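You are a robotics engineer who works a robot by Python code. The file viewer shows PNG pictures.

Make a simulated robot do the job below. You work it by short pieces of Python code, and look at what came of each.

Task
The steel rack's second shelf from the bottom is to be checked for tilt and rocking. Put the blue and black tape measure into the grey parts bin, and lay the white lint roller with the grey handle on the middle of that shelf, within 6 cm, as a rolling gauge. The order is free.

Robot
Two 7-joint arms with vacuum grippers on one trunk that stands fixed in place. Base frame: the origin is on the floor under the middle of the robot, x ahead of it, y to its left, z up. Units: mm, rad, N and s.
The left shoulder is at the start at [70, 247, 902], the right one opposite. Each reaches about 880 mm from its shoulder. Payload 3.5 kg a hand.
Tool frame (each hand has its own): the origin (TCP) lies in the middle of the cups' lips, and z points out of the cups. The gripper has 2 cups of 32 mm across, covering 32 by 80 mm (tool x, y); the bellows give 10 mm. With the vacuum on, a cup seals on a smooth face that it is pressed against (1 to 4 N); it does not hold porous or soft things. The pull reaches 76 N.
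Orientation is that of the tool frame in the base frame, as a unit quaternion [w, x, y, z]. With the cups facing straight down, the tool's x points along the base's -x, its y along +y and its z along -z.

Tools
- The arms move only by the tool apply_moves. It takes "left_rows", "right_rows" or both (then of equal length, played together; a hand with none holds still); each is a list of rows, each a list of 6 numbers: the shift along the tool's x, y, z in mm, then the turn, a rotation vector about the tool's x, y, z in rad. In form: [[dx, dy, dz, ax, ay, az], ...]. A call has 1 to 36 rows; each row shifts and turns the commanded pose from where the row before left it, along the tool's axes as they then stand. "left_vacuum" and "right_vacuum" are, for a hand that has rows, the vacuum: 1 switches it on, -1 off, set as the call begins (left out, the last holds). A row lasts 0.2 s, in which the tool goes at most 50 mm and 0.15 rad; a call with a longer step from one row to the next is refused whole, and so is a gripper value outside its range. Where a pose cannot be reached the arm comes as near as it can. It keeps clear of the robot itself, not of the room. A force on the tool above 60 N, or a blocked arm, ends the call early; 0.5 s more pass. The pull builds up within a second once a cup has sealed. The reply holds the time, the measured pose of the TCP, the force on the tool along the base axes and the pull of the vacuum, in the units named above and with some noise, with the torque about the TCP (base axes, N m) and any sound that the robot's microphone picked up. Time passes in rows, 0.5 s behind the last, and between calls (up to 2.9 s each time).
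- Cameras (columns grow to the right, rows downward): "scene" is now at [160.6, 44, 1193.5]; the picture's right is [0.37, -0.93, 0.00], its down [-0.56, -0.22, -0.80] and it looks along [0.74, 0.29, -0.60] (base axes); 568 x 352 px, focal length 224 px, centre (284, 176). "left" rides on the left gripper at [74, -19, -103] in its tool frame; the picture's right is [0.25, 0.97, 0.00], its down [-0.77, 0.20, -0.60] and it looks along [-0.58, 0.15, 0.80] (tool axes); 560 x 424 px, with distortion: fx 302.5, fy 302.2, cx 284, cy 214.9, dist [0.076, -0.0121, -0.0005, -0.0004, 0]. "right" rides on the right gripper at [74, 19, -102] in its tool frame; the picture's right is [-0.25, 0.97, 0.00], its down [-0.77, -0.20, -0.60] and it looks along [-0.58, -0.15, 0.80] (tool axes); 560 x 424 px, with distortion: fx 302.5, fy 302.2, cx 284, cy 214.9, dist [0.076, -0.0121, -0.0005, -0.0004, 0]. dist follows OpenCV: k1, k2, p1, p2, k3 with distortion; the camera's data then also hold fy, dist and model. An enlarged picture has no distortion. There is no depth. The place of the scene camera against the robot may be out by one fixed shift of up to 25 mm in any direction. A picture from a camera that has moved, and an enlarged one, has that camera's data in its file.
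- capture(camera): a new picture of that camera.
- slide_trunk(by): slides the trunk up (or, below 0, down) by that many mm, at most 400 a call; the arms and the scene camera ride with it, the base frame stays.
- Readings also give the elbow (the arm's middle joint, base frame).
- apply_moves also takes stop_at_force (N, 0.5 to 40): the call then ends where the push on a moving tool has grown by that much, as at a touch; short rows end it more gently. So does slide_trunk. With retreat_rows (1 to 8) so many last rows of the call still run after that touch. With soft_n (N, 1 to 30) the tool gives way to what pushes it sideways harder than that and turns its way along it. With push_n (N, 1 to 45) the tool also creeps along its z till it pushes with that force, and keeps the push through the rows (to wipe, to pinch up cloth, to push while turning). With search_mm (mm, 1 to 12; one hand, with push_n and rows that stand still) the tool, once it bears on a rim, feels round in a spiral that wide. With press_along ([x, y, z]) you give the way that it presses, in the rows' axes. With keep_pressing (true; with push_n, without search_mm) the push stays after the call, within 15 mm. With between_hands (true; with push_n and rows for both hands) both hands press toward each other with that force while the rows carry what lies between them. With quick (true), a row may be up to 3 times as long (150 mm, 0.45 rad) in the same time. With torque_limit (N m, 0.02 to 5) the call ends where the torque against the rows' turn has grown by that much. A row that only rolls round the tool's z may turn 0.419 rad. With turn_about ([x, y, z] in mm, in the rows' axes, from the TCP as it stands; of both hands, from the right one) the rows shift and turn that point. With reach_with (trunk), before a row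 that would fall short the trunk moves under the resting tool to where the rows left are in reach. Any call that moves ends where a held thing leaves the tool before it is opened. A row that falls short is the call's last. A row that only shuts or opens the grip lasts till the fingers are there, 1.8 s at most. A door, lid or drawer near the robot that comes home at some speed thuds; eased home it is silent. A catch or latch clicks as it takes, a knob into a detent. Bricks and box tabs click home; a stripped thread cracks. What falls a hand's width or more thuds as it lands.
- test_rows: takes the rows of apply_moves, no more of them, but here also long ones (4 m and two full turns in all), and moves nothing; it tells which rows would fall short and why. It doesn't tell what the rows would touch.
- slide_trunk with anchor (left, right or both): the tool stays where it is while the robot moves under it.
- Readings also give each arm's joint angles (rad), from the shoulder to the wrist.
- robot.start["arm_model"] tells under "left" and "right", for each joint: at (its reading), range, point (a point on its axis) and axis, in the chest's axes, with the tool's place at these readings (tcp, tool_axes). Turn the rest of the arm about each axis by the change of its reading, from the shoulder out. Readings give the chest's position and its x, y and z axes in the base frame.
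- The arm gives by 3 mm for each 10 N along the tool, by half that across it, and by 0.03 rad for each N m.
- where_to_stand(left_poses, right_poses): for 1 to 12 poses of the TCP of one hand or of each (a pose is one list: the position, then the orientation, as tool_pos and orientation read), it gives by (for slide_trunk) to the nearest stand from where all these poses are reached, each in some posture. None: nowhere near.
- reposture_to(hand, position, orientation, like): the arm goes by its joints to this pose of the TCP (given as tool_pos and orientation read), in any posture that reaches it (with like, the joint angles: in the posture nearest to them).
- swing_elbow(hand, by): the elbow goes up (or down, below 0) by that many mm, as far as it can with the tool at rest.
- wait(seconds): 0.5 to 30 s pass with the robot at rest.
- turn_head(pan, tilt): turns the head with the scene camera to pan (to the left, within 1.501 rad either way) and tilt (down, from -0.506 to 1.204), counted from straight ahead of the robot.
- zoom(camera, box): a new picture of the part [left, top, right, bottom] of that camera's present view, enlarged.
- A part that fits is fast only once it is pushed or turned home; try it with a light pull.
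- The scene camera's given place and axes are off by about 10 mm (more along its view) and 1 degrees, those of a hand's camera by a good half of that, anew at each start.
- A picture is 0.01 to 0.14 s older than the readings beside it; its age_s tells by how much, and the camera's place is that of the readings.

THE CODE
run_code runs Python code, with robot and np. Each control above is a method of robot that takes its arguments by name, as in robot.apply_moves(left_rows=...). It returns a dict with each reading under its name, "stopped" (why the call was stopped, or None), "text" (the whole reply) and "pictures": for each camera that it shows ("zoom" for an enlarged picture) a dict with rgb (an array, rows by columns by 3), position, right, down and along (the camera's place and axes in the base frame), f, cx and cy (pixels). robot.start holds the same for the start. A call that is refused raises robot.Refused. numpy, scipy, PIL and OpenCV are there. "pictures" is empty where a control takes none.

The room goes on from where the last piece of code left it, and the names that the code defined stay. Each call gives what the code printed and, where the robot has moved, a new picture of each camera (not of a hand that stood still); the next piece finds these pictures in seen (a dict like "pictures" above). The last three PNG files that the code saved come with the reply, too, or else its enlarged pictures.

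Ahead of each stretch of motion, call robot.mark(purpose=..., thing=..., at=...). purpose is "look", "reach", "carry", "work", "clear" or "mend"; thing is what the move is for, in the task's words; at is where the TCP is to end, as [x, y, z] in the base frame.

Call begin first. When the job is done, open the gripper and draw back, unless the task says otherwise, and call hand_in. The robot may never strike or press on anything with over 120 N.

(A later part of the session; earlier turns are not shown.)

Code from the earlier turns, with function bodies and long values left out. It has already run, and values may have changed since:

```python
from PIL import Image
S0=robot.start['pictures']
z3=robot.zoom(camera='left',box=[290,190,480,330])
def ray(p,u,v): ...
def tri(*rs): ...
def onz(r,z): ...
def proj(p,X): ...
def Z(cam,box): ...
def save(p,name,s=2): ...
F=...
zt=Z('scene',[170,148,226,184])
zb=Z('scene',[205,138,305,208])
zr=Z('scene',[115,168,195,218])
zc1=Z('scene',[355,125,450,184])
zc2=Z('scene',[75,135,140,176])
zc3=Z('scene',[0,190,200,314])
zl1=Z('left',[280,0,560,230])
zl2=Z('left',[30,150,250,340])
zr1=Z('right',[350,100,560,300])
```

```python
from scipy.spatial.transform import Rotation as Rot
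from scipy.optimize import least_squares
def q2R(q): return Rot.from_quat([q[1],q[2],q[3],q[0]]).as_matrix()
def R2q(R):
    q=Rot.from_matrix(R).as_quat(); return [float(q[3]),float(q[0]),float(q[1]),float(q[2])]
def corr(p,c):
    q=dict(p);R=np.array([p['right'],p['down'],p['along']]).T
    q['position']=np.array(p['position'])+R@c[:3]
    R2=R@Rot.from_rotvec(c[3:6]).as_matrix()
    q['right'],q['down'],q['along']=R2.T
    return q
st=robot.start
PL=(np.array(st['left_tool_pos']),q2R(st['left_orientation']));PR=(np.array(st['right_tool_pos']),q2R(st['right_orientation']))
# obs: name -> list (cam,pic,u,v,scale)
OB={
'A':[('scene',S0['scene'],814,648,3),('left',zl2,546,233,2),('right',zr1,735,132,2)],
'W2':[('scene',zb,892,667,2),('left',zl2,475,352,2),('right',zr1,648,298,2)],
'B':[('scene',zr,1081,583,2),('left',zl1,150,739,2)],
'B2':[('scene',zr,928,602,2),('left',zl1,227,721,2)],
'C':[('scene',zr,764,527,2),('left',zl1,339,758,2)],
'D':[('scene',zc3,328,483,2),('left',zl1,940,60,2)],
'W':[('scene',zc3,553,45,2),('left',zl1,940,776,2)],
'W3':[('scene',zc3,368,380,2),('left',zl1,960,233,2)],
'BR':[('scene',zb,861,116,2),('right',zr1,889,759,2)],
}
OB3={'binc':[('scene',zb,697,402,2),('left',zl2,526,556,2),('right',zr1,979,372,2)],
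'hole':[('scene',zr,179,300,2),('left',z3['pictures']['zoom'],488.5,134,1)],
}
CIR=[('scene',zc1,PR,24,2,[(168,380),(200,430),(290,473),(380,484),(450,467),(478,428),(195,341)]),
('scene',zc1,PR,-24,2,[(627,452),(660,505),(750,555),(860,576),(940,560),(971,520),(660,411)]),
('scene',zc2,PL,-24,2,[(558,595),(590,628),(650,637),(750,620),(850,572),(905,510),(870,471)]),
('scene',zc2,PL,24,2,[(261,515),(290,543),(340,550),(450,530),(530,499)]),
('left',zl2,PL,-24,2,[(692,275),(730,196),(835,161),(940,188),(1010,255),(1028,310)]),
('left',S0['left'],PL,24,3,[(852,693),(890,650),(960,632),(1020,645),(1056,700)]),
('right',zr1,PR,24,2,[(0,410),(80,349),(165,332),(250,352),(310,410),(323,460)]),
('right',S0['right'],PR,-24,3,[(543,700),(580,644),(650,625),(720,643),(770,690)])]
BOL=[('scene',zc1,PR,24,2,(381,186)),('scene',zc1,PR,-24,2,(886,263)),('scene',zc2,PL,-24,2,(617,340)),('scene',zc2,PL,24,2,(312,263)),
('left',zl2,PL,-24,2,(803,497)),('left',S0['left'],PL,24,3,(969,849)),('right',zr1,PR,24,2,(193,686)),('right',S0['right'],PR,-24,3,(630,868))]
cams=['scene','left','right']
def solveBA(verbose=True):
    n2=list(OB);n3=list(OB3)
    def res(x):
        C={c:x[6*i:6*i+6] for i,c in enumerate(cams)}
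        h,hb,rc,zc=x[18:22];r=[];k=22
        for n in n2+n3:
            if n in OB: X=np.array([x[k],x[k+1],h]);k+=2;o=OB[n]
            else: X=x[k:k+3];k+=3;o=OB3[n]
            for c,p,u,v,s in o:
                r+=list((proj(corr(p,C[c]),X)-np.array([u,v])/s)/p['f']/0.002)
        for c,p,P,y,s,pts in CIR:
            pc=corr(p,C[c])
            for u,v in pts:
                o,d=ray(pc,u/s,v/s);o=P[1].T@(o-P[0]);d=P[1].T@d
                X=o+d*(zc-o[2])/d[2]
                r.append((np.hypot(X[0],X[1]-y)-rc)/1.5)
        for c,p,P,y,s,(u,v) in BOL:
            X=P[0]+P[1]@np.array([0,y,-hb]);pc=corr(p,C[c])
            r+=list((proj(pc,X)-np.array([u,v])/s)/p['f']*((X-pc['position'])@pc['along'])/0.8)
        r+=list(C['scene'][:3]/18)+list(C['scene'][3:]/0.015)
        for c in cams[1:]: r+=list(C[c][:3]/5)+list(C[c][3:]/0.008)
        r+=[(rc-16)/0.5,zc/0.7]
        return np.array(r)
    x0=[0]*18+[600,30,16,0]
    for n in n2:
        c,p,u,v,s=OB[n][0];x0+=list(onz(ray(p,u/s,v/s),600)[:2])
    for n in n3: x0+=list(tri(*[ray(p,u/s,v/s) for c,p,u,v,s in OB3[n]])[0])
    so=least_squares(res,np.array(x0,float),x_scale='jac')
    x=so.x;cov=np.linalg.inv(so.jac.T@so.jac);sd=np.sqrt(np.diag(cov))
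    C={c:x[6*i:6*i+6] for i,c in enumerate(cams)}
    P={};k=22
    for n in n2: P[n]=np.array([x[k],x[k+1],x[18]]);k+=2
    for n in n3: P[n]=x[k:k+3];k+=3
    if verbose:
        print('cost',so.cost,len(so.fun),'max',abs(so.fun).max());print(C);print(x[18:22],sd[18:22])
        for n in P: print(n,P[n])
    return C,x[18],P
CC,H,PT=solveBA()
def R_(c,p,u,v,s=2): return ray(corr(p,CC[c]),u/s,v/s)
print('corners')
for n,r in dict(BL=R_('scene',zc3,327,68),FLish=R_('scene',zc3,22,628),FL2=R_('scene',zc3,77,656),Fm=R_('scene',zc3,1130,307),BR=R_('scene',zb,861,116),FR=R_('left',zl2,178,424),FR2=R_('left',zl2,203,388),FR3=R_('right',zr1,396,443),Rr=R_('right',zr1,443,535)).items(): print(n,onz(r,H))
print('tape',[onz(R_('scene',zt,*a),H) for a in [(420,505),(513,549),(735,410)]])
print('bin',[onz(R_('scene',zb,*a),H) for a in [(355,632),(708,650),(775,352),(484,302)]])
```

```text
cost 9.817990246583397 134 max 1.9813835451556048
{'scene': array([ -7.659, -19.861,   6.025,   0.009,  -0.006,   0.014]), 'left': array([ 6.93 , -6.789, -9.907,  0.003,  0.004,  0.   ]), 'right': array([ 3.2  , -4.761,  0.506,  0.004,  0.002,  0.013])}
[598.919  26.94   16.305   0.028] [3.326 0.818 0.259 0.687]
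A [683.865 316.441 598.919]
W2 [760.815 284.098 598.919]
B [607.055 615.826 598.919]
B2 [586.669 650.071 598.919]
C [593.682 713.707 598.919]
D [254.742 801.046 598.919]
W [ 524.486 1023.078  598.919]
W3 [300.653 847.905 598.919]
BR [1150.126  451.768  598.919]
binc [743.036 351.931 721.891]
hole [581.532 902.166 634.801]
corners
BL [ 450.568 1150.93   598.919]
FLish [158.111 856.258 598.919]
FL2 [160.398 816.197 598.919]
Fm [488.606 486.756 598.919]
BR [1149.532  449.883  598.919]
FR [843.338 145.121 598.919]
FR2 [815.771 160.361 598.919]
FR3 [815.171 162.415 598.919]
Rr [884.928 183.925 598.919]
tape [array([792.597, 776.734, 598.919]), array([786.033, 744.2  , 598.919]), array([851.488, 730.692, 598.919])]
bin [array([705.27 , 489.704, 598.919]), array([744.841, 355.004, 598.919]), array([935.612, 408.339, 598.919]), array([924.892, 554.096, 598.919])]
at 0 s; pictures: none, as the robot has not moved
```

```python
AM=robot.start['arm_model']
def fk(q,side='left',chest=np.array([0,0.4,902.2])):
    m=AM[side];R=np.eye(3);t=np.zeros(3);pts=[];axs=[]
    for i in range(7):
        p=R@np.array(m['point'][i])+t;a=R@np.array(m['axis'][i]);a/=np.linalg.norm(a)
        pts.append(p+chest);axs.append(a)
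        Ri=Rot.from_rotvec(a*(q[i]-m['at'][i])).as_matrix()
        R=Ri@R;t=Ri@(t-p)+p
    return R@np.array(m['tcp'])+t+chest,R@np.array(m['tool_axes']).T,np.array(pts),np.array(axs)
def frame(z,y):
    z=np.array(z,float);z/=np.linalg.norm(z);y=np.array(y,float);y-=z*(y@z);y/=np.linalg.norm(y)
    return np.array([np.cross(y,z),y,z]).T
def wts(p,R):
    try:
        r=robot.where_to_stand(left_poses=[list(map(float,p))+R2q(R)]);return r['text']
    except robot.Refused as e: return 'ref '+str(e)
print(wts([819,737,635],frame([0.2,0.98,0],[-1,0,0])))
print(wts([796,742,635],frame([0.2,0.98,0],[-1,0,0])))
for d in (860,870,880,890,900):
    a=np.radians(35);print(d,wts([70+d*np.cos(a),247+d*np.sin(a),640],frame([np.cos(a),np.sin(a),0],[0,1,0])))
# roller
for n,(u,v) in dict(cap=(897,363),endface=(884,363),tip=(143,325),h=(520,345)).items(): print(n,onz(R_('scene',zr,u,v),H+26))
z3p=z3['pictures']['zoom']
for n,(u,v) in dict(a=(180,130),e=(322,128.5),tip=(505,128)).items(): print(n,onz(R_('left',z3p,u,v,1),H+26))
for cam,p,a,b,s in (('left',z3p,(250,90),(250,169),1),('scene',zr,(715,262),(705,444),2)):
    o,d1=R_(cam,p,*a,s);o,d2=R_(cam,p,*b,s);m=(d1+d2)/np.linalg.norm(d1+d2);X=onz((o,m),H+26);print(X,np.linalg.norm(X-o)*np.sin(np.arccos(d1@d2)/2))
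# third shelf
U=np.array([1,1,0])/2**.5;V=np.array([-1,1,0])/2**.5
def onu(r,u): o,d=r;return o+d*(u-o@U)/(d@U)
for uv in [(1015,184),(1010,236),(300,263),(330,325)]:
    print(onu(R_('scene',S0['scene'],*uv,3),688))
```

```text
by: None
by: None
860 by: None
870 by: None
880 by: None
890 by: None
900 by: None
cap [640.315 699.686 624.919]
endface [639.022 703.149 624.919]
tip [576.907 916.626 624.919]
h [608.605 806.696 624.919]
a [635.514 715.499 624.919]
e [611.019 804.03  624.919]
tip [580.565 918.669 624.919]
[623.55  759.208 624.919] 25.518755013207787
[625.095 752.925 624.919] 25.65208664527816
[ 811.725  161.254 1096.563]
[ 812.558  160.421 1054.836]
[ 445.388  527.591 1095.228]
[ 445.305  527.674 1056.758]
at 0 s; pictures: scene
```

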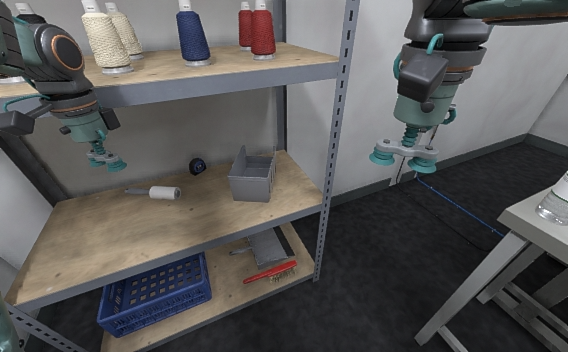

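```python
a=np.radians(35);rad=np.array([np.cos(a),np.sin(a),0]);tan=np.array([-np.sin(a),np.cos(a),0]);ez=np.array([0,0,1.])
for tilt in (0,30,45,60,90):
    t=np.radians(tilt);z=rad*np.sin(t)-ez*np.cos(t)
    out=[]
    for d in range(640,900,20):
        out.append((d,wts(np.array([70,247,650])+d*rad,frame(z,tan))[4:]))
    print(tilt,[o for o in out if o[1]!='None'][-3:])
```

```text
0 [(640, '0.0')]
30 [(700, '-100.0'), (720, '-100.0'), (740, '0.0')]
45 [(740, '-100.0'), (760, '-100.0'), (780, '-100.0')]
60 [(780, '-100.0'), (800, '-100.0'), (820, '-100.0')]
90 [(800, '-200.0'), (820, '-200.0'), (840, '-200.0')]
at 0 s; pictures: scene
```

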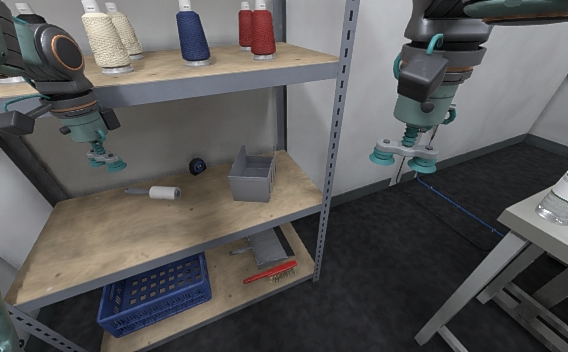

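```python
def rel(P0,P1):
    return list(map(float,P0[1].T@(P1[0]-P0[0])))+list(map(float,Rot.from_matrix(P0[1].T@P1[1]).as_rotvec()))
for d in (860,875,885,900,930):
    P=(np.array([70,247,902])+d*rad,frame(rad,tan))
    print(d,robot.test_rows(left_rows=[rel(PL,P)])['text'])
# wall foot
for uv in [(1000,620),(1165,568),(1300,522),(1570,427)]:
    X=onz(R_('scene',S0['scene'],*uv,3),0);print(X,X@U,X@V)
X=onz(R_('scene',S0['scene'],947,845,3),0);print('post foot',X,X@U,X@V)
zt2=Z('left',[295,265,375,325]); zt=Z('scene',[176,152,220,180])
save(zt,'a.png');save(zt2,'b.png')
```

```text
860 every row is in reach
875 every row is in reach
885 every row is in reach
900 left hand would fall short: row 1 (row 1: the arm is stretched; short by 16.0 mm and 0.052 rad; no clear posture reaches the last pose from here; with reach_with the robot looks for a place from which the rows are in reach)
930 left hand would fall short: row 1 (row 1: the arm is stretched; short by 49.0 mm and 0.157 rad; no clear posture reaches the last pose from here; with reach_with the robot looks for a place from which the rows are in reach)
[1440.064  173.176    0.   ] 1140.7328146227346 -895.8249835524934
[1799.35  -208.898    0.   ] 1124.6198755708795 -1420.0456515899475
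[2164.182 -578.543    0.   ] 1121.2164515661902 -1939.3997877704078
[ 3149.778 -1558.665     0.   ] 1125.0865420850985 -3329.371897129913
post foot [827.133 146.352   0.   ] 688.3584895763656 -481.38485332119285
at 0 s; pictures: scene, a.png, b.png
```

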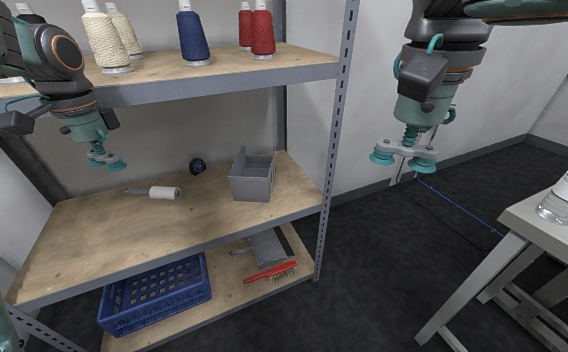

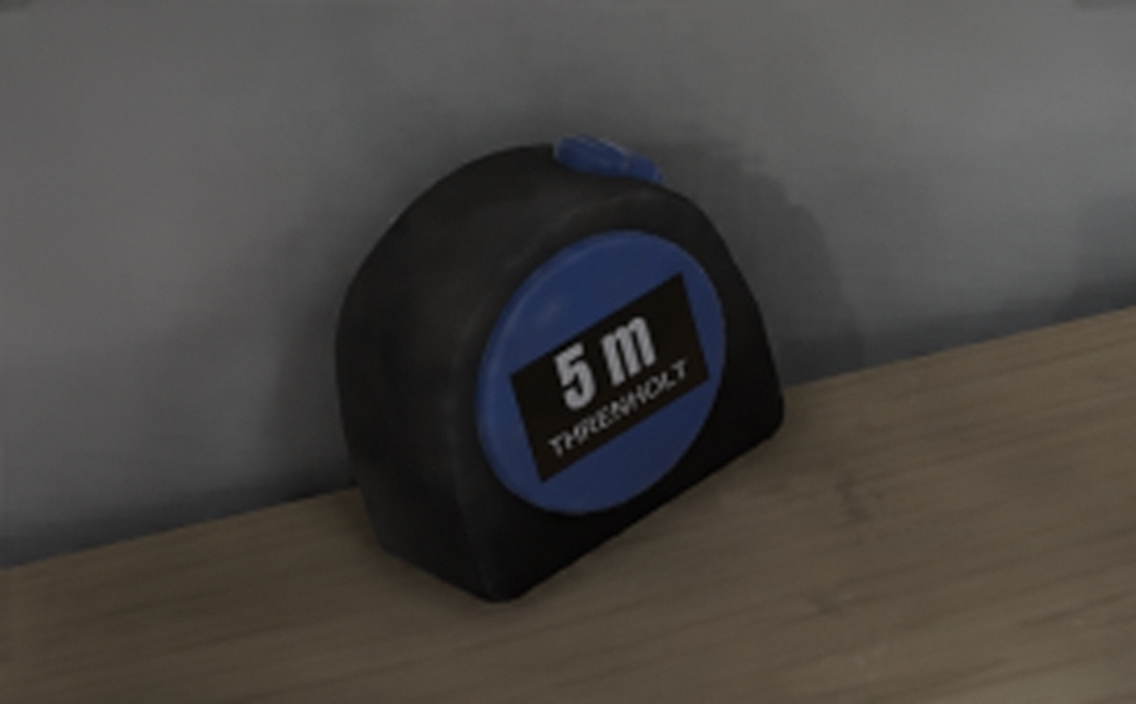

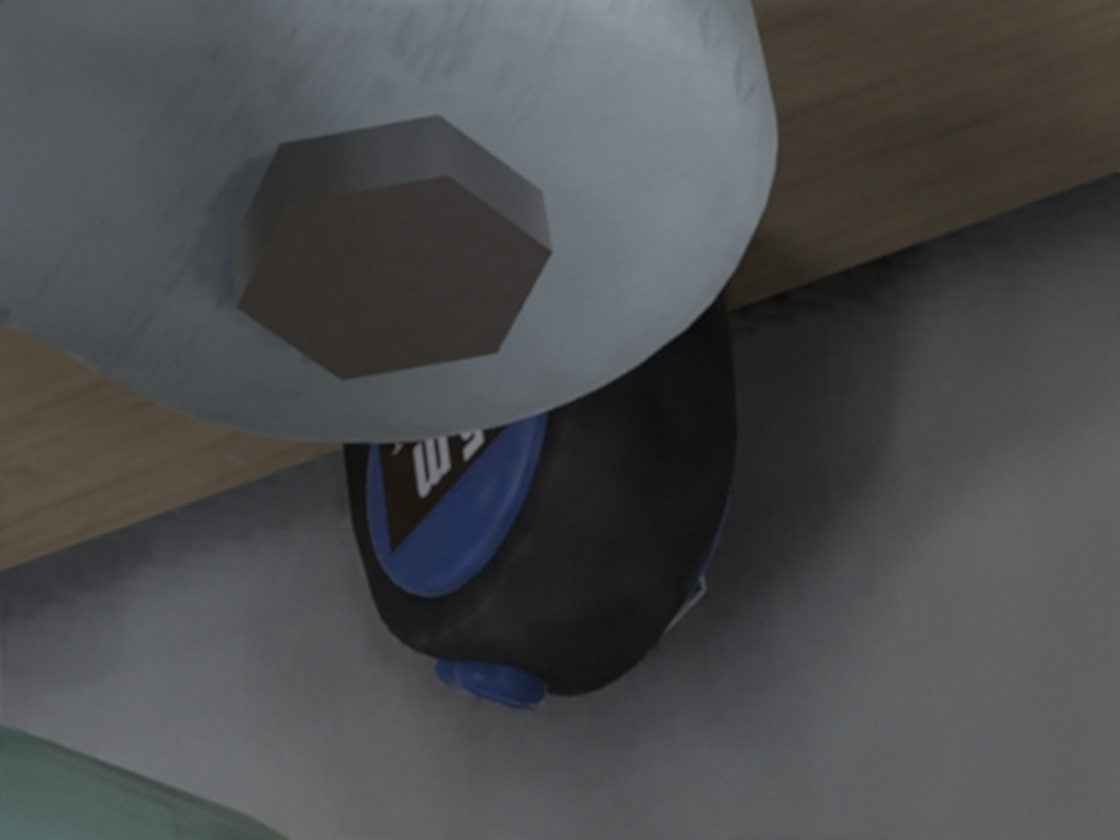

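```python
TR,e=tri(R_('scene',zt,682,272),R_('left',zt2,391,552));print(TR,e)
M,e=tri(R_('scene',zt,630,343),R_('left',zt2,432,466));print(M,e)
rs=[R_('scene',zt,*a) for a in [(511,377),(682,272),(709,378),(541,483)]]
TL=onz(rs[0],onz(rs[1],TR[2])[2]);print(TL,TR-TL,np.degrees(np.arctan2(*(TR-TL)[1::-1])))
ex=(onz(rs[1],TR[2])-TL);ex/=np.linalg.norm(ex);nn=np.cross(ez,ex)
def onp(r,p,n): o,d=r;return o+d*((p-o)@n)/(d@n)
L=[onp(r,TR,nn) for r in rs];print(np.array(L),np.mean(L,0),nn)
c=np.mean(L,0)
for a in [(478,410),(580,515),(725,330),(630,231),(500,601),(783,420),(690,200)]:
    X=onp(R_('scene',zt,*a),TR,nn);print(a,(X-c)@ex,X[2]-H)
print([onz(R_('scene',zt,*a),H) for a in [(383,548),(500,602),(778,432)]])
for a in [(0,570),(355,486),(790,385),(1130,307)]: print(onz(R_('scene',zt,*a),H)@U)
for a in [(0,572),(340,458),(730,309),(1118,173)]: print(onz(R_('left',zt2,*a),H)@U)
print(np.hypot(c[0]-70,c[1]-247))
# bin rim
for a in [(293,383),(697,402),(775,84),(445,72)]: print(onz(R_('scene',zb,*a),PT['binc'][2]))
```

```text
[834.055 727.299 645.421] [0.1, 0.1]
[820.513 730.449 637.789] [0.0, 0.0]
[795.486 734.422 645.421] [38.569 -7.123  0.   ] -10.463938149597274
[[795.421 734.351 645.479]
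 [834.084 727.293 645.479]
 [833.6   727.382 622.354]
 [795.02  734.424 622.609]] [814.531 730.863 633.98 ] [ 0.18   0.984 -0.   ]
(478, 410) -27.509864070139045 44.25976380551947
(580, 515) -14.177540101677177 13.073138902328651
(725, 330) 25.370523220926195 30.64147440842771
(630, 231) 11.793365620410361 59.96284160417167
(500, 601) -34.5225638995401 6.616466371525462
(783, 420) 32.342376518498725 6.214524184396851
(690, 200) 25.49571148666273 59.00889138659079
[array([793.109, 775.915, 598.919]), array([787.014, 744.353, 598.919]), array([849.663, 730.363, 598.919])]
1131.9773162190409
1132.51594408223
1132.5295906941271
1132.2049813079316
1132.4253114102514
1134.3516981108169
1132.0324836177156
1132.7281728150629
887.9468430269001
[703.191 493.18  721.891]
[743.647 351.31  721.891]
[964.732 415.812 721.891]
[924.812 557.675 721.891]
at 0 s; pictures: none, as the robot has not moved
```

```python
from scipy.spatial.transform import Slerp
from scipy.interpolate import PchipInterpolator, CubicSpline
last=robot.start
def cur(): return (np.array(last['left_tool_pos'],float),q2R(last['left_orientation']))
def show(r):
    global last;last=r
    print('t',r['t'],'stop',r['stopped'],'pos',r['left_tool_pos'],'F',r['left_contact_force'],'T',r['left_wrist_torque'],'pull',r['left_pull'],'\n q',r['left_joint angles'],'elb',r['left_elbow'],'chest',r['chest position'],[ (k,r[k]) for k in r if 'sound' in k or 'heard' in k])
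def path(P0,wps,step=35,ang=0.11,ease=True):
    Ps=[P0]+list(wps);s=[0]
    for A,B in zip(Ps[:-1],Ps[1:]):
        s.append(s[-1]+max(np.linalg.norm(B[0]-A[0])/step,Rot.from_matrix(A[1].T@B[1]).magnitude()/ang,1e-3))
    n=int(np.ceil(s[-1]+(1 if ease else 0)));w=np.ones(n)
    if ease and n>2: w[0]=w[-1]=0.5
    ts=np.minimum(np.cumsum(w)/w.sum()*s[-1],s[-1])
    f=PchipInterpolator(s,np.array([p[0] for p in Ps]));sl=Slerp(s,Rot.from_matrix([p[1] for p in Ps]))
    return [(f(t),sl(t).as_matrix()) for t in ts]
def rows_of(P0,Ps): return [rel(A,B) for A,B in zip([P0]+Ps[:-1],Ps)]
def go(wps,step=35,ang=0.11,ease=True,test=True,**kw):
    P0=cur();rows=rows_of(P0,path(P0,wps,step,ang,ease))
    if test:
        t=robot.test_rows(left_rows=rows)['text']
        if 'every row' not in t: print('NOT RUN',t);return None
    r=robot.apply_moves(left_rows=rows,**kw);show(r);return r
ra=np.array([-0.272,0.962,0]);rp=np.array([0.962,0.272,0]);rc=np.array([624.5,754,H+25.5])
th=np.radians(25);Rg=frame(rp*np.sin(th)-ez*np.cos(th),ra)
Pg=rc-6*ra-25.5*Rg[:,2];pre=Pg-55*Rg[:,2]
print(Pg,pre)
robot.mark(purpose='reach',thing='white lint roller with the grey handle',at=[float(x) for x in Pg])
r=go([(np.array([385,535,875.]),Rg)])
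if r and not r['stopped']:
    show(robot.slide_trunk(by=-125))
```

```text
[615.764 745.297 647.531] [593.402 738.974 697.38 ]
t 1.7 stop None pos [384.3, 534.4, 874.6] F [-0.2, -1.0, -0.9] T [0.0, 0.0, -0.03] pull 0.1 
 q [2.737, -0.03, -1.215, 2.128, -0.787, -0.405, -0.349] elb [220.4, 264.2, 1225.2] chest [0.1, 0.4, 902.2] []
t 3.8 stop None pos [382.7, 534.5, 750.6] F [0.1, -0.1, 0.8] T [0.02, -0.03, 0.03] pull 0.0 
 q [2.738, -0.031, -1.213, 2.128, -0.787, -0.408, -0.349] elb [220.6, 266.3, 1102.6] chest [-0.3, 0.1, 776.5] []
at 4 s; pictures: scene, right, left
```

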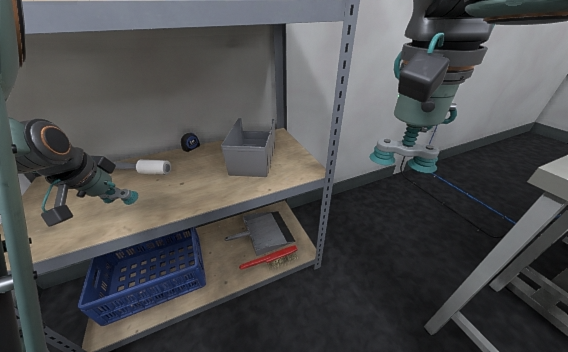

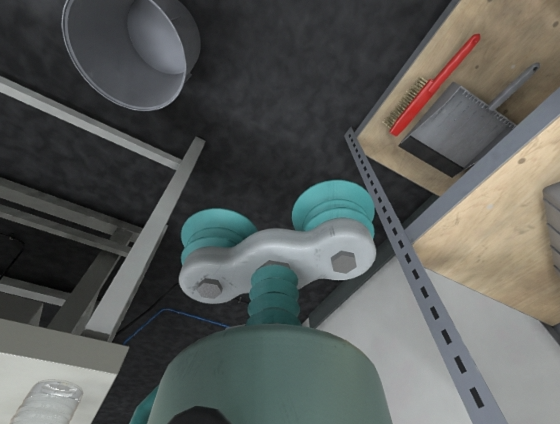

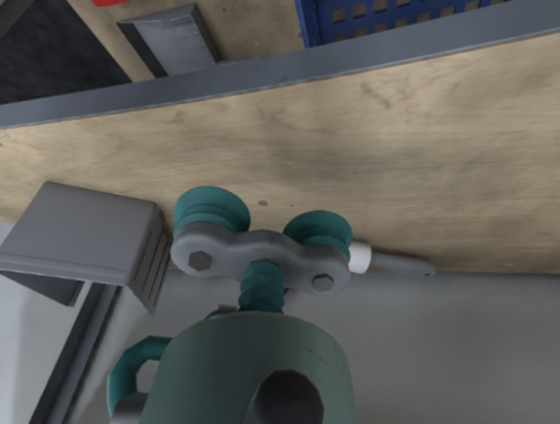

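```python
S1=dict(seen)
y1=Z('scene',[115,120,215,200]); y2=Z('left',[230,150,530,330]); y3=Z('scene',[200,105,340,200])
for nm,p,c in (('y1',y1,'scene'),('y2',y2,'left'),('y3',y3,'scene')):
    print(nm,{n:np.round(2*proj(corr(p,CC[c]),PT[n])).tolist() for n in PT})
save(y1,'a.png');save(y2,'b.png');save(y3,'c.png')
```

```text
y1 {'A': [1489.0, 615.0], 'W2': [1642.0, 517.0], 'B': [718.0, 562.0], 'B2': [612.0, 573.0], 'C': [502.0, 528.0], 'D': [-643.0, 1135.0], 'W': [-178.0, 467.0], 'W3': [-553.0, 972.0], 'BR': [1610.0, 69.0], 'binc': [1450.0, 240.0], 'hole': [106.0, 381.0]}
y2 {'A': [-833.0, 65.0], 'W2': [-897.0, 149.0], 'B': [131.0, 282.0], 'B2': [242.0, 290.0], 'C': [375.0, 352.0], 'D': [1890.0, -173.0], 'W': [1048.0, 513.0], 'W3': [1627.0, 70.0], 'BR': [-438.0, 530.0], 'binc': [-865.0, 515.0], 'hole': [755.0, 555.0]}
y3 {'A': [566.0, 629.0], 'W2': [694.0, 546.0], 'B': [-84.0, 584.0], 'B2': [-173.0, 594.0], 'C': [-265.0, 556.0], 'D': [-1230.0, 1067.0], 'W': [-838.0, 504.0], 'W3': [-1154.0, 930.0], 'BR': [667.0, 169.0], 'binc': [533.0, 314.0], 'hole': [-599.0, 432.0]}
at 4 s; pictures: a.png, b.png, c.png
```

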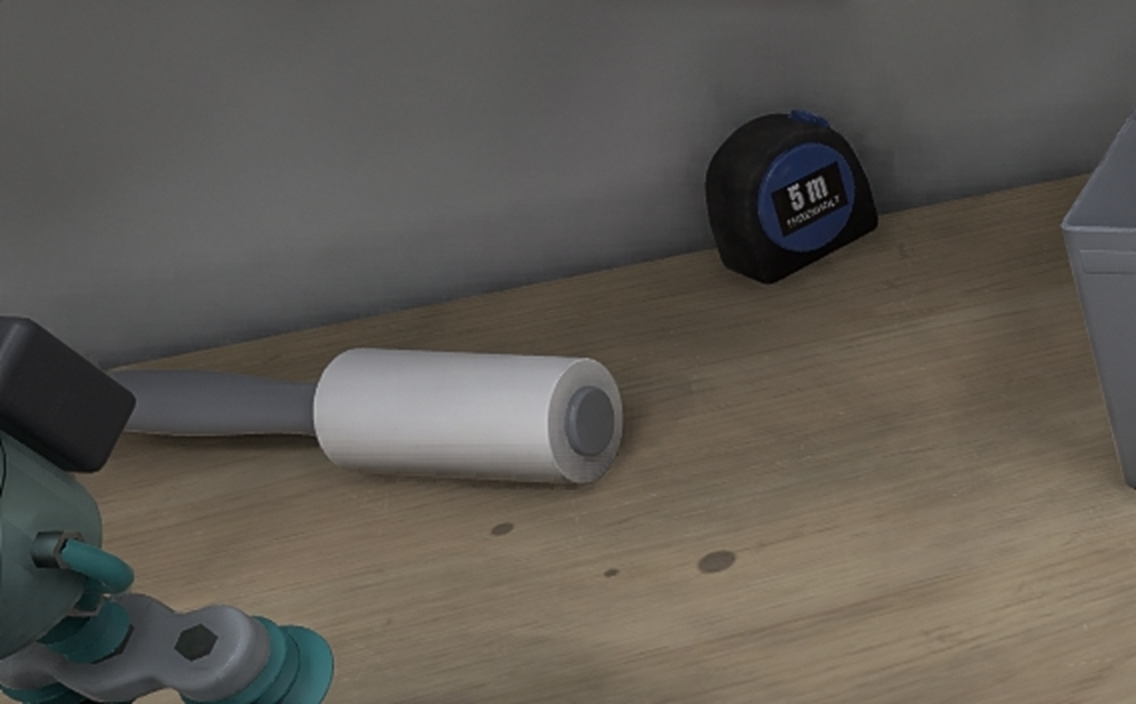

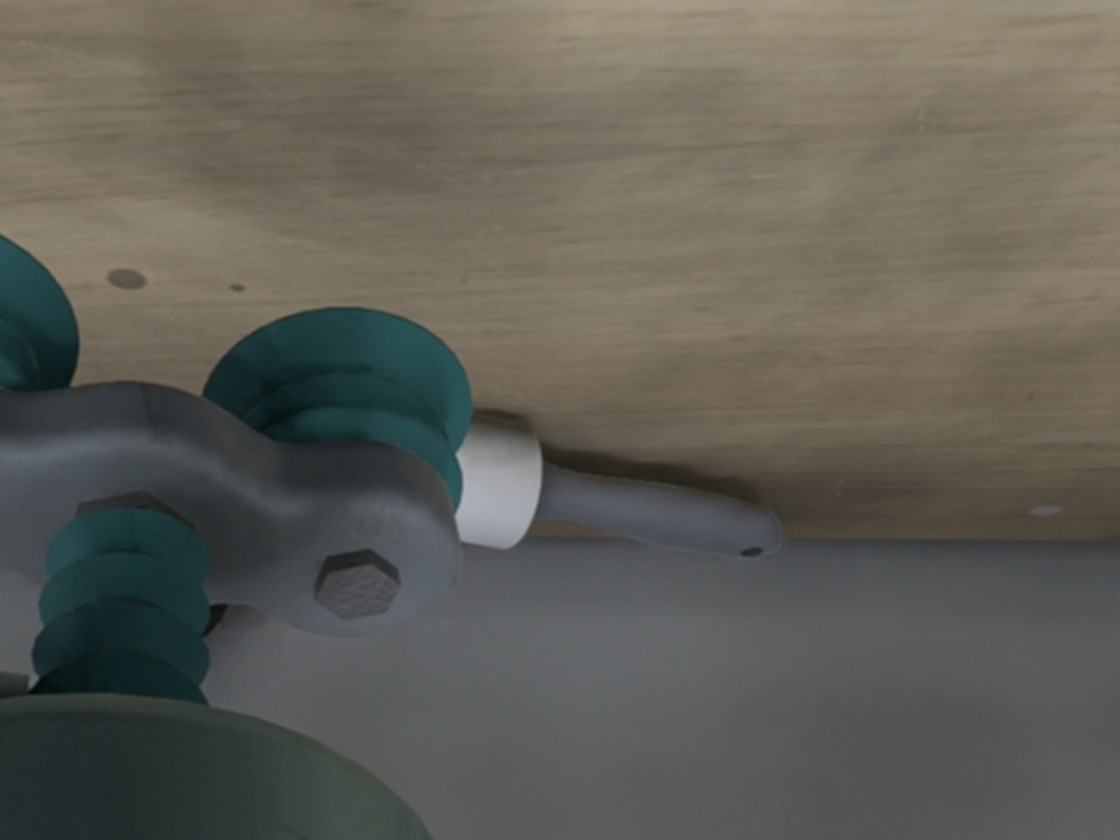

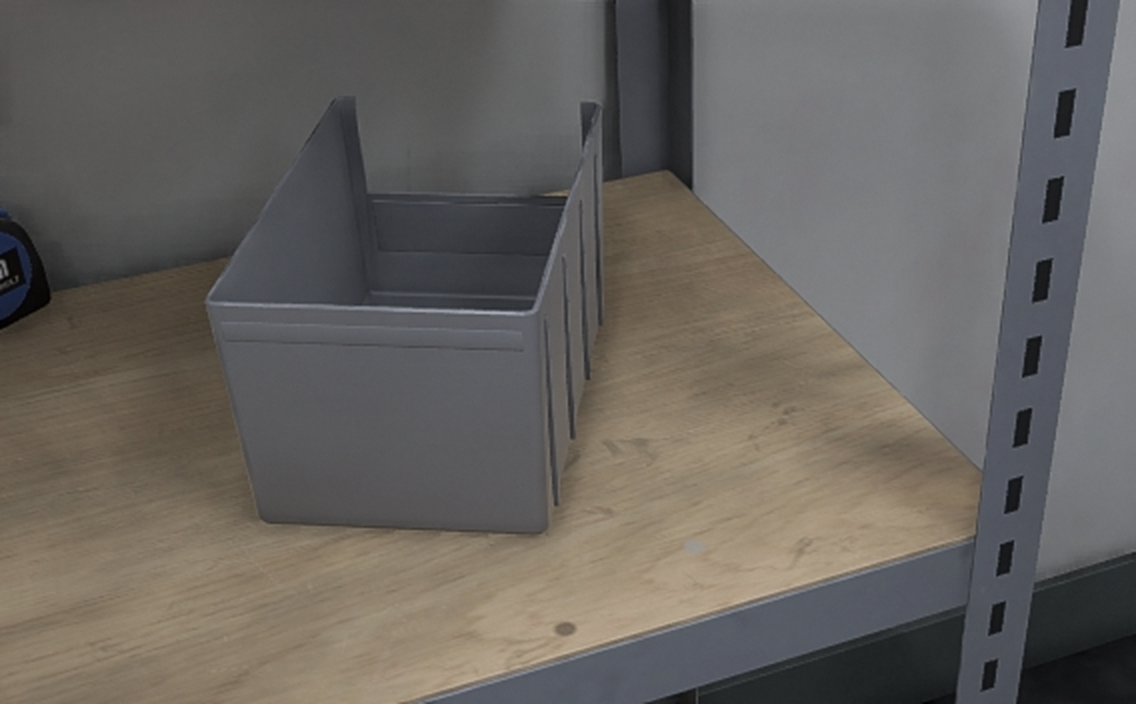

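```python
OB['B']+=[('scene',y1,717,561,2),('left',y2,126,279,2)]
OB['B2']+=[('scene',y1,611,573,2),('left',y2,237,288,2)]
OB['C']+=[('scene',y1,502,529,2)]
OB['W']+=[('left',y2,1045,510,2)]
OB['A']+=[('scene',y3,565,629,2)];OB['W2']+=[('scene',y3,694,546,2)];OB['BR']+=[('scene',y3,668,169,2)]
OB3['hole']+=[('left',y2,751,552,2)];OB3['binc']+=[('scene',y3,534,313,2)]
OB3['TR']=[('scene',zt,682,272,2),('left',zt2,391,552,2),('scene',y1,837,162,2)]
CC,H,PT=solveBA()
def fitcyl(obs,c0,a0,r0=25.5):
    p0=np.cross(a0,ez)
    def res(x):
        c=c0+x[0]*p0+x[1]*ez;a=a0+x[2]*p0;a=a/np.linalg.norm(a);r=[]
        for o,d in obs:
            n=np.cross(d,a);n/=np.linalg.norm(n);r.append(abs((o-c)@n)-x[3])
        r.append((c[2]-x[3]-H)/2)
        return r
    so=least_squares(res,[0,0,0,r0]);x=so.x;a=a0+x[2]*p0
    return c0+x[0]*p0+x[1]*ez,a/np.linalg.norm(a),x[3],so.fun
ob=[R_('scene',y1,*a) for a in [(370,349),(570,358),(360,468),(565,483)]]+[R_('scene',zr,*a) for a in [(570,253),(870,270),(550,436),(850,454)]]+[R_('left',z3p,*a,1) for a in [(185,91),(310,89.5),(190,170),(310,168.5)]]+[R_('left',y2,*a) for a in [(495,418),(485,546)]]
rc,ra,rr,e=fitcyl(ob,rc,ra);print(rc,ra,rr,e)
rp=np.cross(ra,ez)
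print('endface',(onp(R_('scene',y1,586,421),rc,rp)-rc)@ra,'tip',(onz(R_('left',z3p,505,128,1),rc[2])-rc)@ra,(onz(R_('left',z3p,320,128,1),rc[2])-rc)@ra)
Rg=frame(rp*np.sin(th)-ez*np.cos(th),ra);Pg=rc-6*ra-rr*Rg[:,2];pre=Pg-40*Rg[:,2]
r=go([(pre-30*Rg[:,2]-np.array([25,25,0]),Rg),(pre,Rg)],step=42)
```

```text
cost 12.148216934270568 162 max 1.8457222459293061
{'scene': array([ -9.59 , -19.323,   5.172,   0.01 ,  -0.002,   0.014]), 'left': array([ 7.257, -6.942, -9.015,  0.001,  0.002,  0.001]), 'right': array([ 3.433, -4.907,  0.487,  0.002,  0.001,  0.015])}
[598.837  26.951  16.282   0.023] [1.198 0.804 0.256 0.672]
A [685.368 315.761 598.837]
W2 [762.544 283.175 598.837]
B [608.681 614.668 598.837]
B2 [588.383 649.01  598.837]
C [595.43  713.034 598.837]
D [256.914 800.385 598.837]
W [ 526.677 1021.643  598.837]
W3 [302.84  847.103 598.837]
BR [1153.746  450.203  598.837]
binc [744.591 351.109 722.022]
hole [584.401 902.054 633.842]
TR [836.907 726.99  644.828]
[626.989 754.704 624.349] [-0.263  0.965  0.   ] 25.666380205921236 [-0.479 -0.18  -1.087  0.489 -0.026  0.243  0.649  0.191 -0.41  -0.135
  0.181 -0.148  0.326  0.424 -0.077]
endface -53.44579230675285 tip 169.5038143034933 49.543169295791564
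t 6.1 stop None pos [604.0, 740.0, 682.5] F [-0.6, -0.2, 0.3] T [-0.05, -0.01, 0.02] pull 0.1 
 q [2.166, 0.724, -0.599, 0.653, -0.646, -0.873, 0.007] elb [297.0, 495.4, 901.0] chest [-0.3, 0.1, 776.5] []
at 6 s; pictures: scene, left
```

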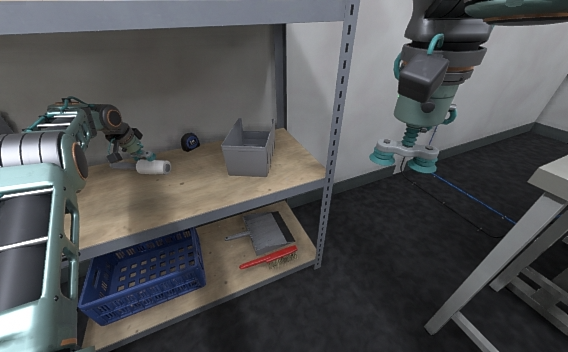

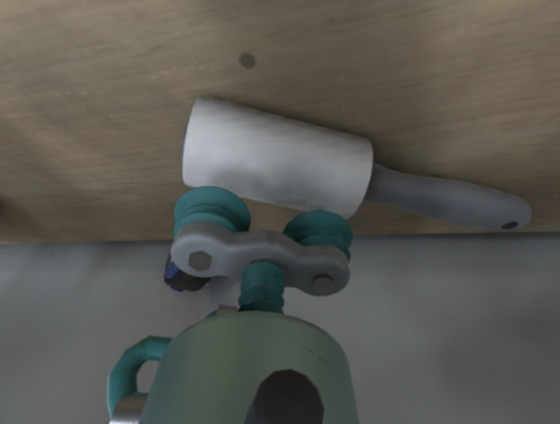

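```python
S2=dict(seen)
from PIL import ImageDraw
def overlay(c,p,curves,name,s=2,gain=1.0):
    im=Image.fromarray(np.clip(p['rgb']*gain,0,255).astype(np.uint8));im=im.resize((im.width*s,im.height*s),Image.LANCZOS);d=ImageDraw.Draw(im);pc=corr(p,CC[c])
    for cv in curves:
        pts=[tuple(s*proj(pc,X)) for X in cv]
        if len(pts)==1: u,v=pts[0];d.ellipse([u-3,v-3,u+3,v+3],outline=(255,0,0))
        else: d.line(pts,fill=(255,0,0),width=1)
    im.save(name)
def circ(c,a,r):
    a=a/np.linalg.norm(a);b=np.cross(a,[0.1,0.2,0.97]);b/=np.linalg.norm(b);e=np.cross(a,b)
    return [c+r*(b*np.cos(t)+e*np.sin(t)) for t in np.linspace(0,2*np.pi,40)]
cv=[circ(rc-53*ra,ra,rr),circ(rc+50*ra,ra,rr),[rc+169.5*ra],[PT['C']],[PT['hole']],[PT['TR']]]
overlay('left',S2['left'],cv,'a.png',3,1.3)
```

```text
at 6 s; pictures: a.png
```

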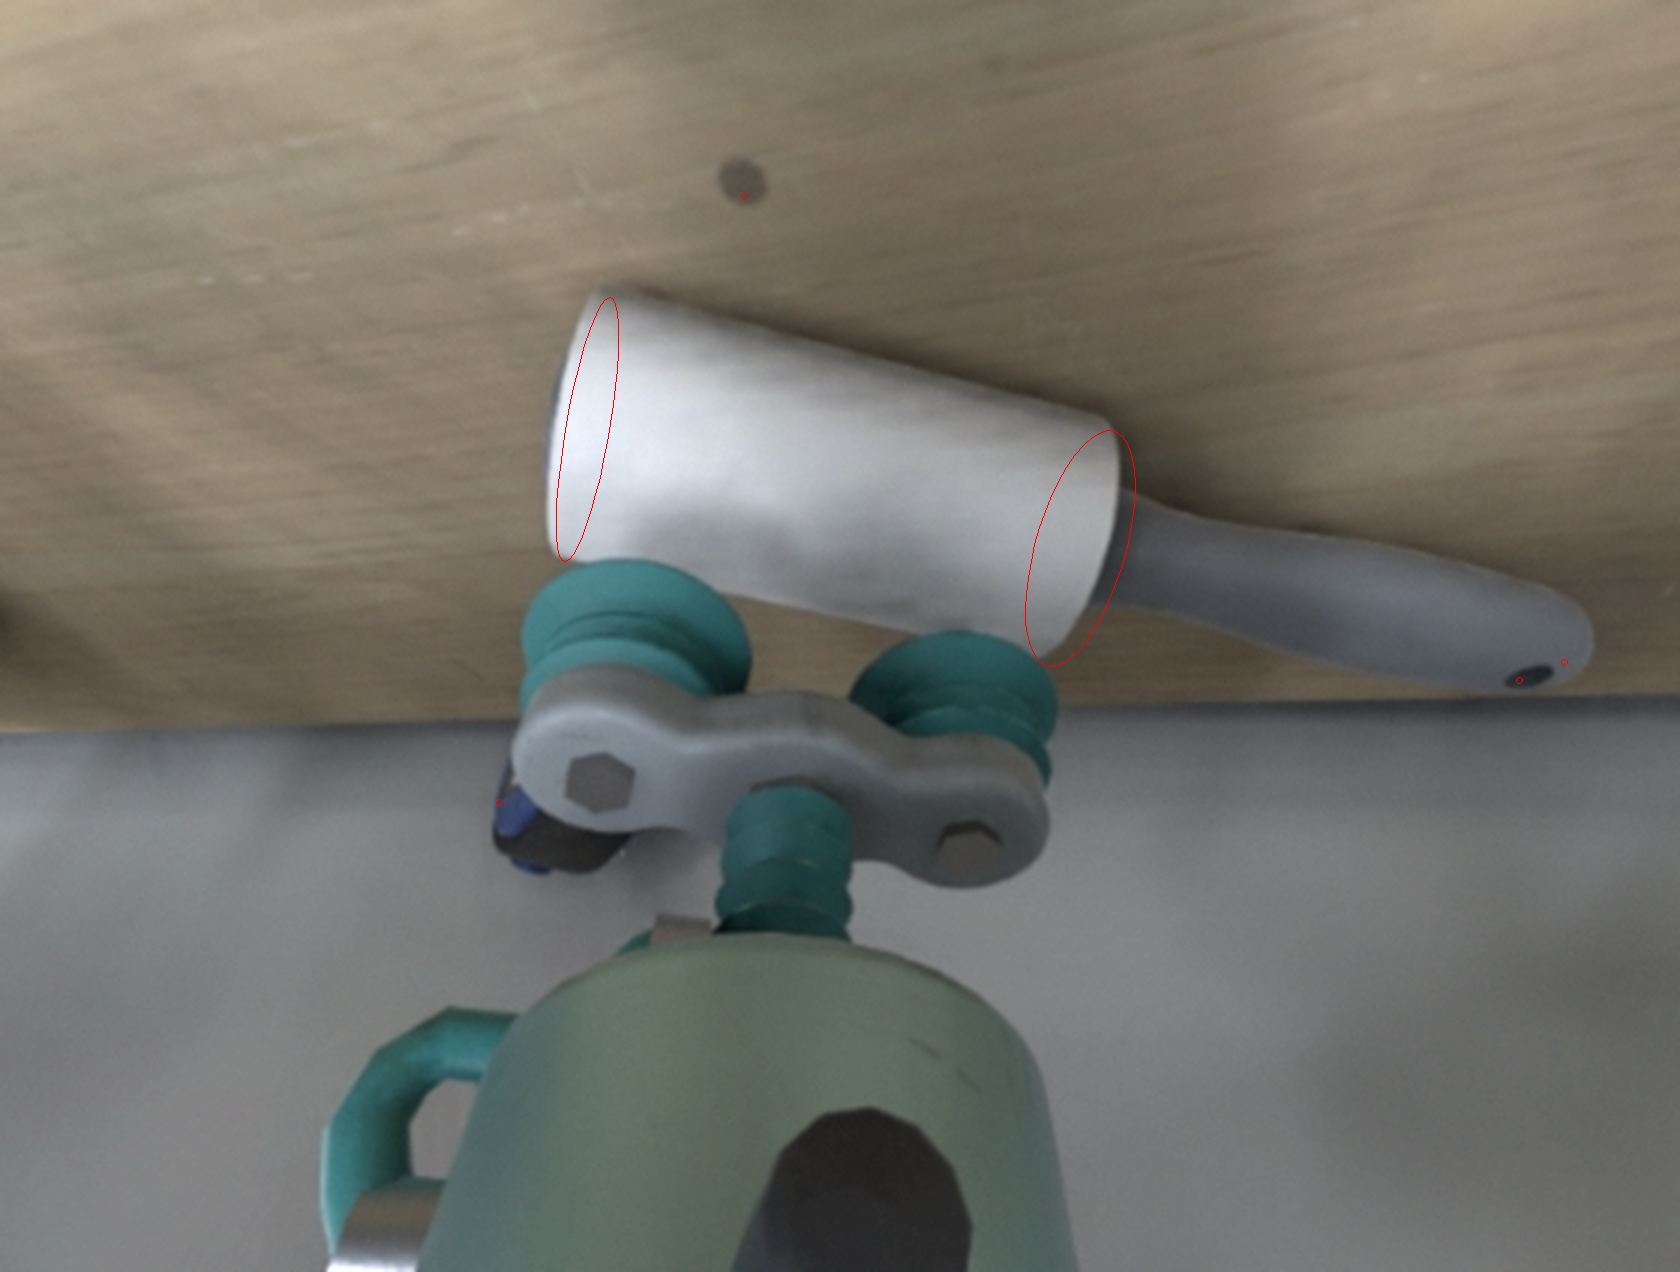

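```python
p2=S2['left']
OB['C']+=[('left',p2,743,181,3)];OB3['hole']+=[('left',p2,1530,677,3)]
CC,H,PT=solveBA()
ob=[R_('scene',y1,*a) for a in [(370,349),(570,358),(360,468),(565,483)]]+[R_('left',z3p,*a,1) for a in [(185,91),(310,89.5),(190,170),(310,168.5)]]+[R_('left',y2,*a) for a in [(495,418),(485,546)]]
ob+=3*[R_('left',p2,*a,3) for a in [(620,289),(850,352),(1090,415),(575,560),(800,606),(1035,656)]]
rc,ra,rr,e=fitcyl(ob,rc,ra);print(rc,ra,rr,e);rp=np.cross(ra,ez)
def oncyl(r,c,a,R):
    o,d=r;oo=o-c;oo=oo-a*(oo@a);dd=d-a*(d@a);A=dd@dd;B=2*oo@dd;C=oo@oo-R*R;t=(-B-np.sqrt(max(B*B-4*A*C,0)))/2/A;return o+t*d
print([(oncyl(R_('left',p2,*a,3),rc,ra,rr)-rc)@ra for a in [(555,430),(1110,540)]])
for a in [(1200,515),(1190,620),(1380,542),(1350,670),(1500,573),(1470,688),(1593,640)]:
    o,d=R_('left',p2,*a,3);n=np.cross(d,ra);n/=np.linalg.norm(n);X,_=tri((o,d),(rc,ra));print(a,round((X-rc)@ra,1),round((o-rc)@n,1))
P=cur();print('in tool',P[1].T@(rc-P[0]),P[1].T@ra,'hole',(PT['hole']-rc)@ra)
```

```text
cost 14.518225965052208 166 max 1.8264735577593183
{'scene': array([ -9.631, -19.807,   5.248,   0.009,  -0.002,   0.014]), 'left': array([ 7.073, -6.611, -8.228,  0.003,  0.002,  0.   ]), 'right': array([ 3.469, -4.806,  0.715,  0.004,  0.   ,  0.015])}
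[598.33   26.769  16.257   0.2  ] [1.042 0.792 0.255 0.663]
A [684.647 315.749 598.33 ]
W2 [761.696 283.175 598.33 ]
B [608.033 614.388 598.33 ]
B2 [587.755 648.664 598.33 ]
C [593.778 711.873 598.33 ]
D [256.336 800.158 598.33 ]
W [ 525.929 1020.41   598.33 ]
W3 [302.237 846.796 598.33 ]
BR [1151.519  449.363  598.33 ]
binc [744.386 351.277 720.972]
hole [581.83  899.484 634.474]
TR [836.335 726.924 643.437]
[625.39  754.267 623.941] [-0.266  0.964  0.   ] 25.65467487352911 [-0.067  0.112 -1.562  0.146 -0.739 -0.568  0.41   0.174  0.043  0.473
  0.301  0.315  0.276  0.311 -0.254 -0.42   0.301  0.315  0.276  0.311
 -0.254 -0.42   0.301  0.315  0.276  0.311 -0.254 -0.42  -0.022]
[np.float64(-54.342942141459964), np.float64(45.5723510019875)]
(1200, 515) 73.8 -11.8
(1190, 620) 78.8 10.4
(1380, 542) 114.7 -15.0
(1350, 670) 118.1 13.5
(1500, 573) 143.9 -14.4
(1470, 688) 147.2 11.7
(1593, 640) 171.8 -4.7
in tool [ 2.367  8.126 63.393] [-0.004  1.    -0.001] hole 151.57159814393822
at 6 s; pictures: none, as the robot has not moved
```

```python
Rg=frame(rp*np.sin(th)-ez*np.cos(th),ra);Pg=rc-9*ra-rr*Rg[:,2]
robot.mark(purpose='reach',thing='white lint roller with the grey handle',at=[float(x) for x in Pg])
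P0=cur()
Ps=[(Pg-d*Rg[:,2],Rg) for d in (26,14,6,2,-1,-3,-5,-7,-9)]
rows=rows_of(P0,Ps);print(robot.test_rows(left_rows=rows)['text'])
r=robot.apply_moves(left_rows=rows,left_vacuum=1,stop_at_force=6);show(r);print(r['text']);print(Rg.T@(cur()[0]-Pg))
```

```text
every row is in reach
t 9.5 stop stopped in row 9 (left hand): the force on the tool changed by as much as was asked; the commanded pose now lies on the row's line, as far along as the tool got pos [618.4, 745.2, 645.6] F [-0.7, -0.6, 2.5] T [-0.01, 0.02, -0.05] pull 75.8 
 q [2.018, 0.773, -0.454, 0.527, -0.592, -0.887, -0.028] elb [303.5, 504.6, 858.1] chest [-0.5, -0.4, 776.3] []
t: 9.5
left_tool_pos: [618.4, 745.2, 645.6]
left_orientation: [0.217, -0.127, 0.967, 0.028]
left_contact_force: [-0.7, -0.6, 2.5]
left_wrist_torque: [-0.01, 0.02, -0.05]
left_pull: 75.8
left_joint angles: [2.018, 0.773, -0.454, 0.527, -0.592, -0.887, -0.028]
left_elbow: [303.5, 504.6, 858.1]
right_tool_pos: [457.9, 4.5, 917.1]
right_orientation: [0.0, 0.001, 1.0, 0.0]
right_contact_force: [-0.4, 0.1, 0.4]
right_wrist_torque: [0.01, 0.02, -0.02]
right_pull: 0.0
right_joint angles: [2.892, -0.147, 0.639, 1.384, 0.321, -1.464, 0.333]
right_elbow: [182.8, -175.7, 1109.0]
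left joints allow a turn about the tool's z of: [3.142, -4.363]
trunk travel left (down, up): [-273.0, 567.0]
chest position: [-0.5, -0.4, 776.3]
chest axes: [[1.0, 0.0, 0.0004], [0.0, 1.0, 0.0007], [-0.0004, -0.0007, 1.0]]
head pan, tilt: [0.377, 0.649]
stopped in row 9 (left hand): the force on the tool changed by as much as was asked; the commanded pose now lies on the row's line, as far along as the tool got
[-0.862  2.116  2.159]
at 10 s; pictures: scene, left
```

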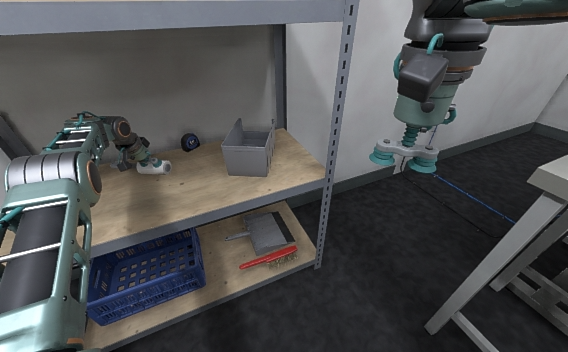

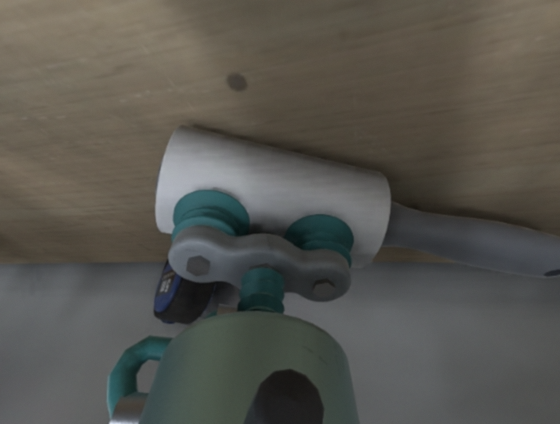

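```python
S3=dict(seen)
x1=Z('left',[135,245,255,336]); x2=Z('scene',[167,126,215,156])
print('wall clip',[ (X@U,X,e) for X,e in [tri(R_('scene',zc1,488,583),R_('left',zl2,218,707)),tri(R_('scene',zc1,433,626),R_('left',zl2,251,681),R_('right',S0['right'],925,935,3))]])
TR=PT['TR']
def label_fit(obs,x0):
    # standing tape: x,y of face centre, yaw, z centre, w, h
    def res(x):
        e=np.array([np.cos(x[2]),np.sin(x[2]),0]);c=np.array([x[0],x[1],x[3]]);r=[]
        for (o,d),(sx,sz) in obs:
            X=c+sx*x[4]/2*e+sz*x[5]/2*ez;r+=list(np.cross(X-o,d))
        return r
    return least_squares(res,x0)
sg=[(-1,1),(1,1),(1,-1),(-1,-1)]
obs=[(R_('scene',zt,*a),s) for a,s in zip([(511,377),(682,272),(709,378),(541,483)],sg)]+[(R_('scene',y1,*a),s) for a,s in zip([(771,195),(837,162),(848,204),(782,238)],sg)]+[(R_('left',zt2,391,552),(1,1))]*3
so=label_fit(obs,[815,731,-0.18,634,39,23]);print(so.x,so.cost)
fc=np.array([so.x[0],so.x[1],so.x[3]]);yaw=so.x[2];LW,LH=so.x[4:6]
def tapecurves(fc,yaw):
    e=np.array([np.cos(yaw),np.sin(yaw),0]);n=np.cross(ez,e);b=np.array([fc[0],fc[1],H])
    cv=[[fc+sx*LW/2*e+sz*LH/2*ez for sx,sz in sg+sg[:1]],circ(fc+1*n,n,26),circ(fc+41*n,n,26)]
    for d in (5,37):
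        cv.append([b+d*n+35*e]+[fc+d*n+35*(e*np.cos(t)+ez*np.sin(t)) for t in np.linspace(0,np.pi,20)]+[b+d*n-35*e,b+d*n+35*e])
    return cv
overlay('left',x1,tapecurves(fc,yaw),'a.png',2,2.2);overlay('scene',x2,tapecurves(fc,yaw),'b.png',2,2.2);overlay('left',zt2,tapecurves(fc,yaw),'c.png',2,2)
```

```text
wall clip [(np.float64(1150.2154252464604), array([1869.103, -242.452,  116.063]), [1.5, 1.5]), (np.float64(1150.093330917632), array([1840.765, -214.288,   93.104]), [0.8, 0.1, 0.9])]
[816.712 730.499  -0.19  632.064  39.264  23.021] 0.7795702753121987
at 10 s; pictures: a.png, b.png, c.png
```

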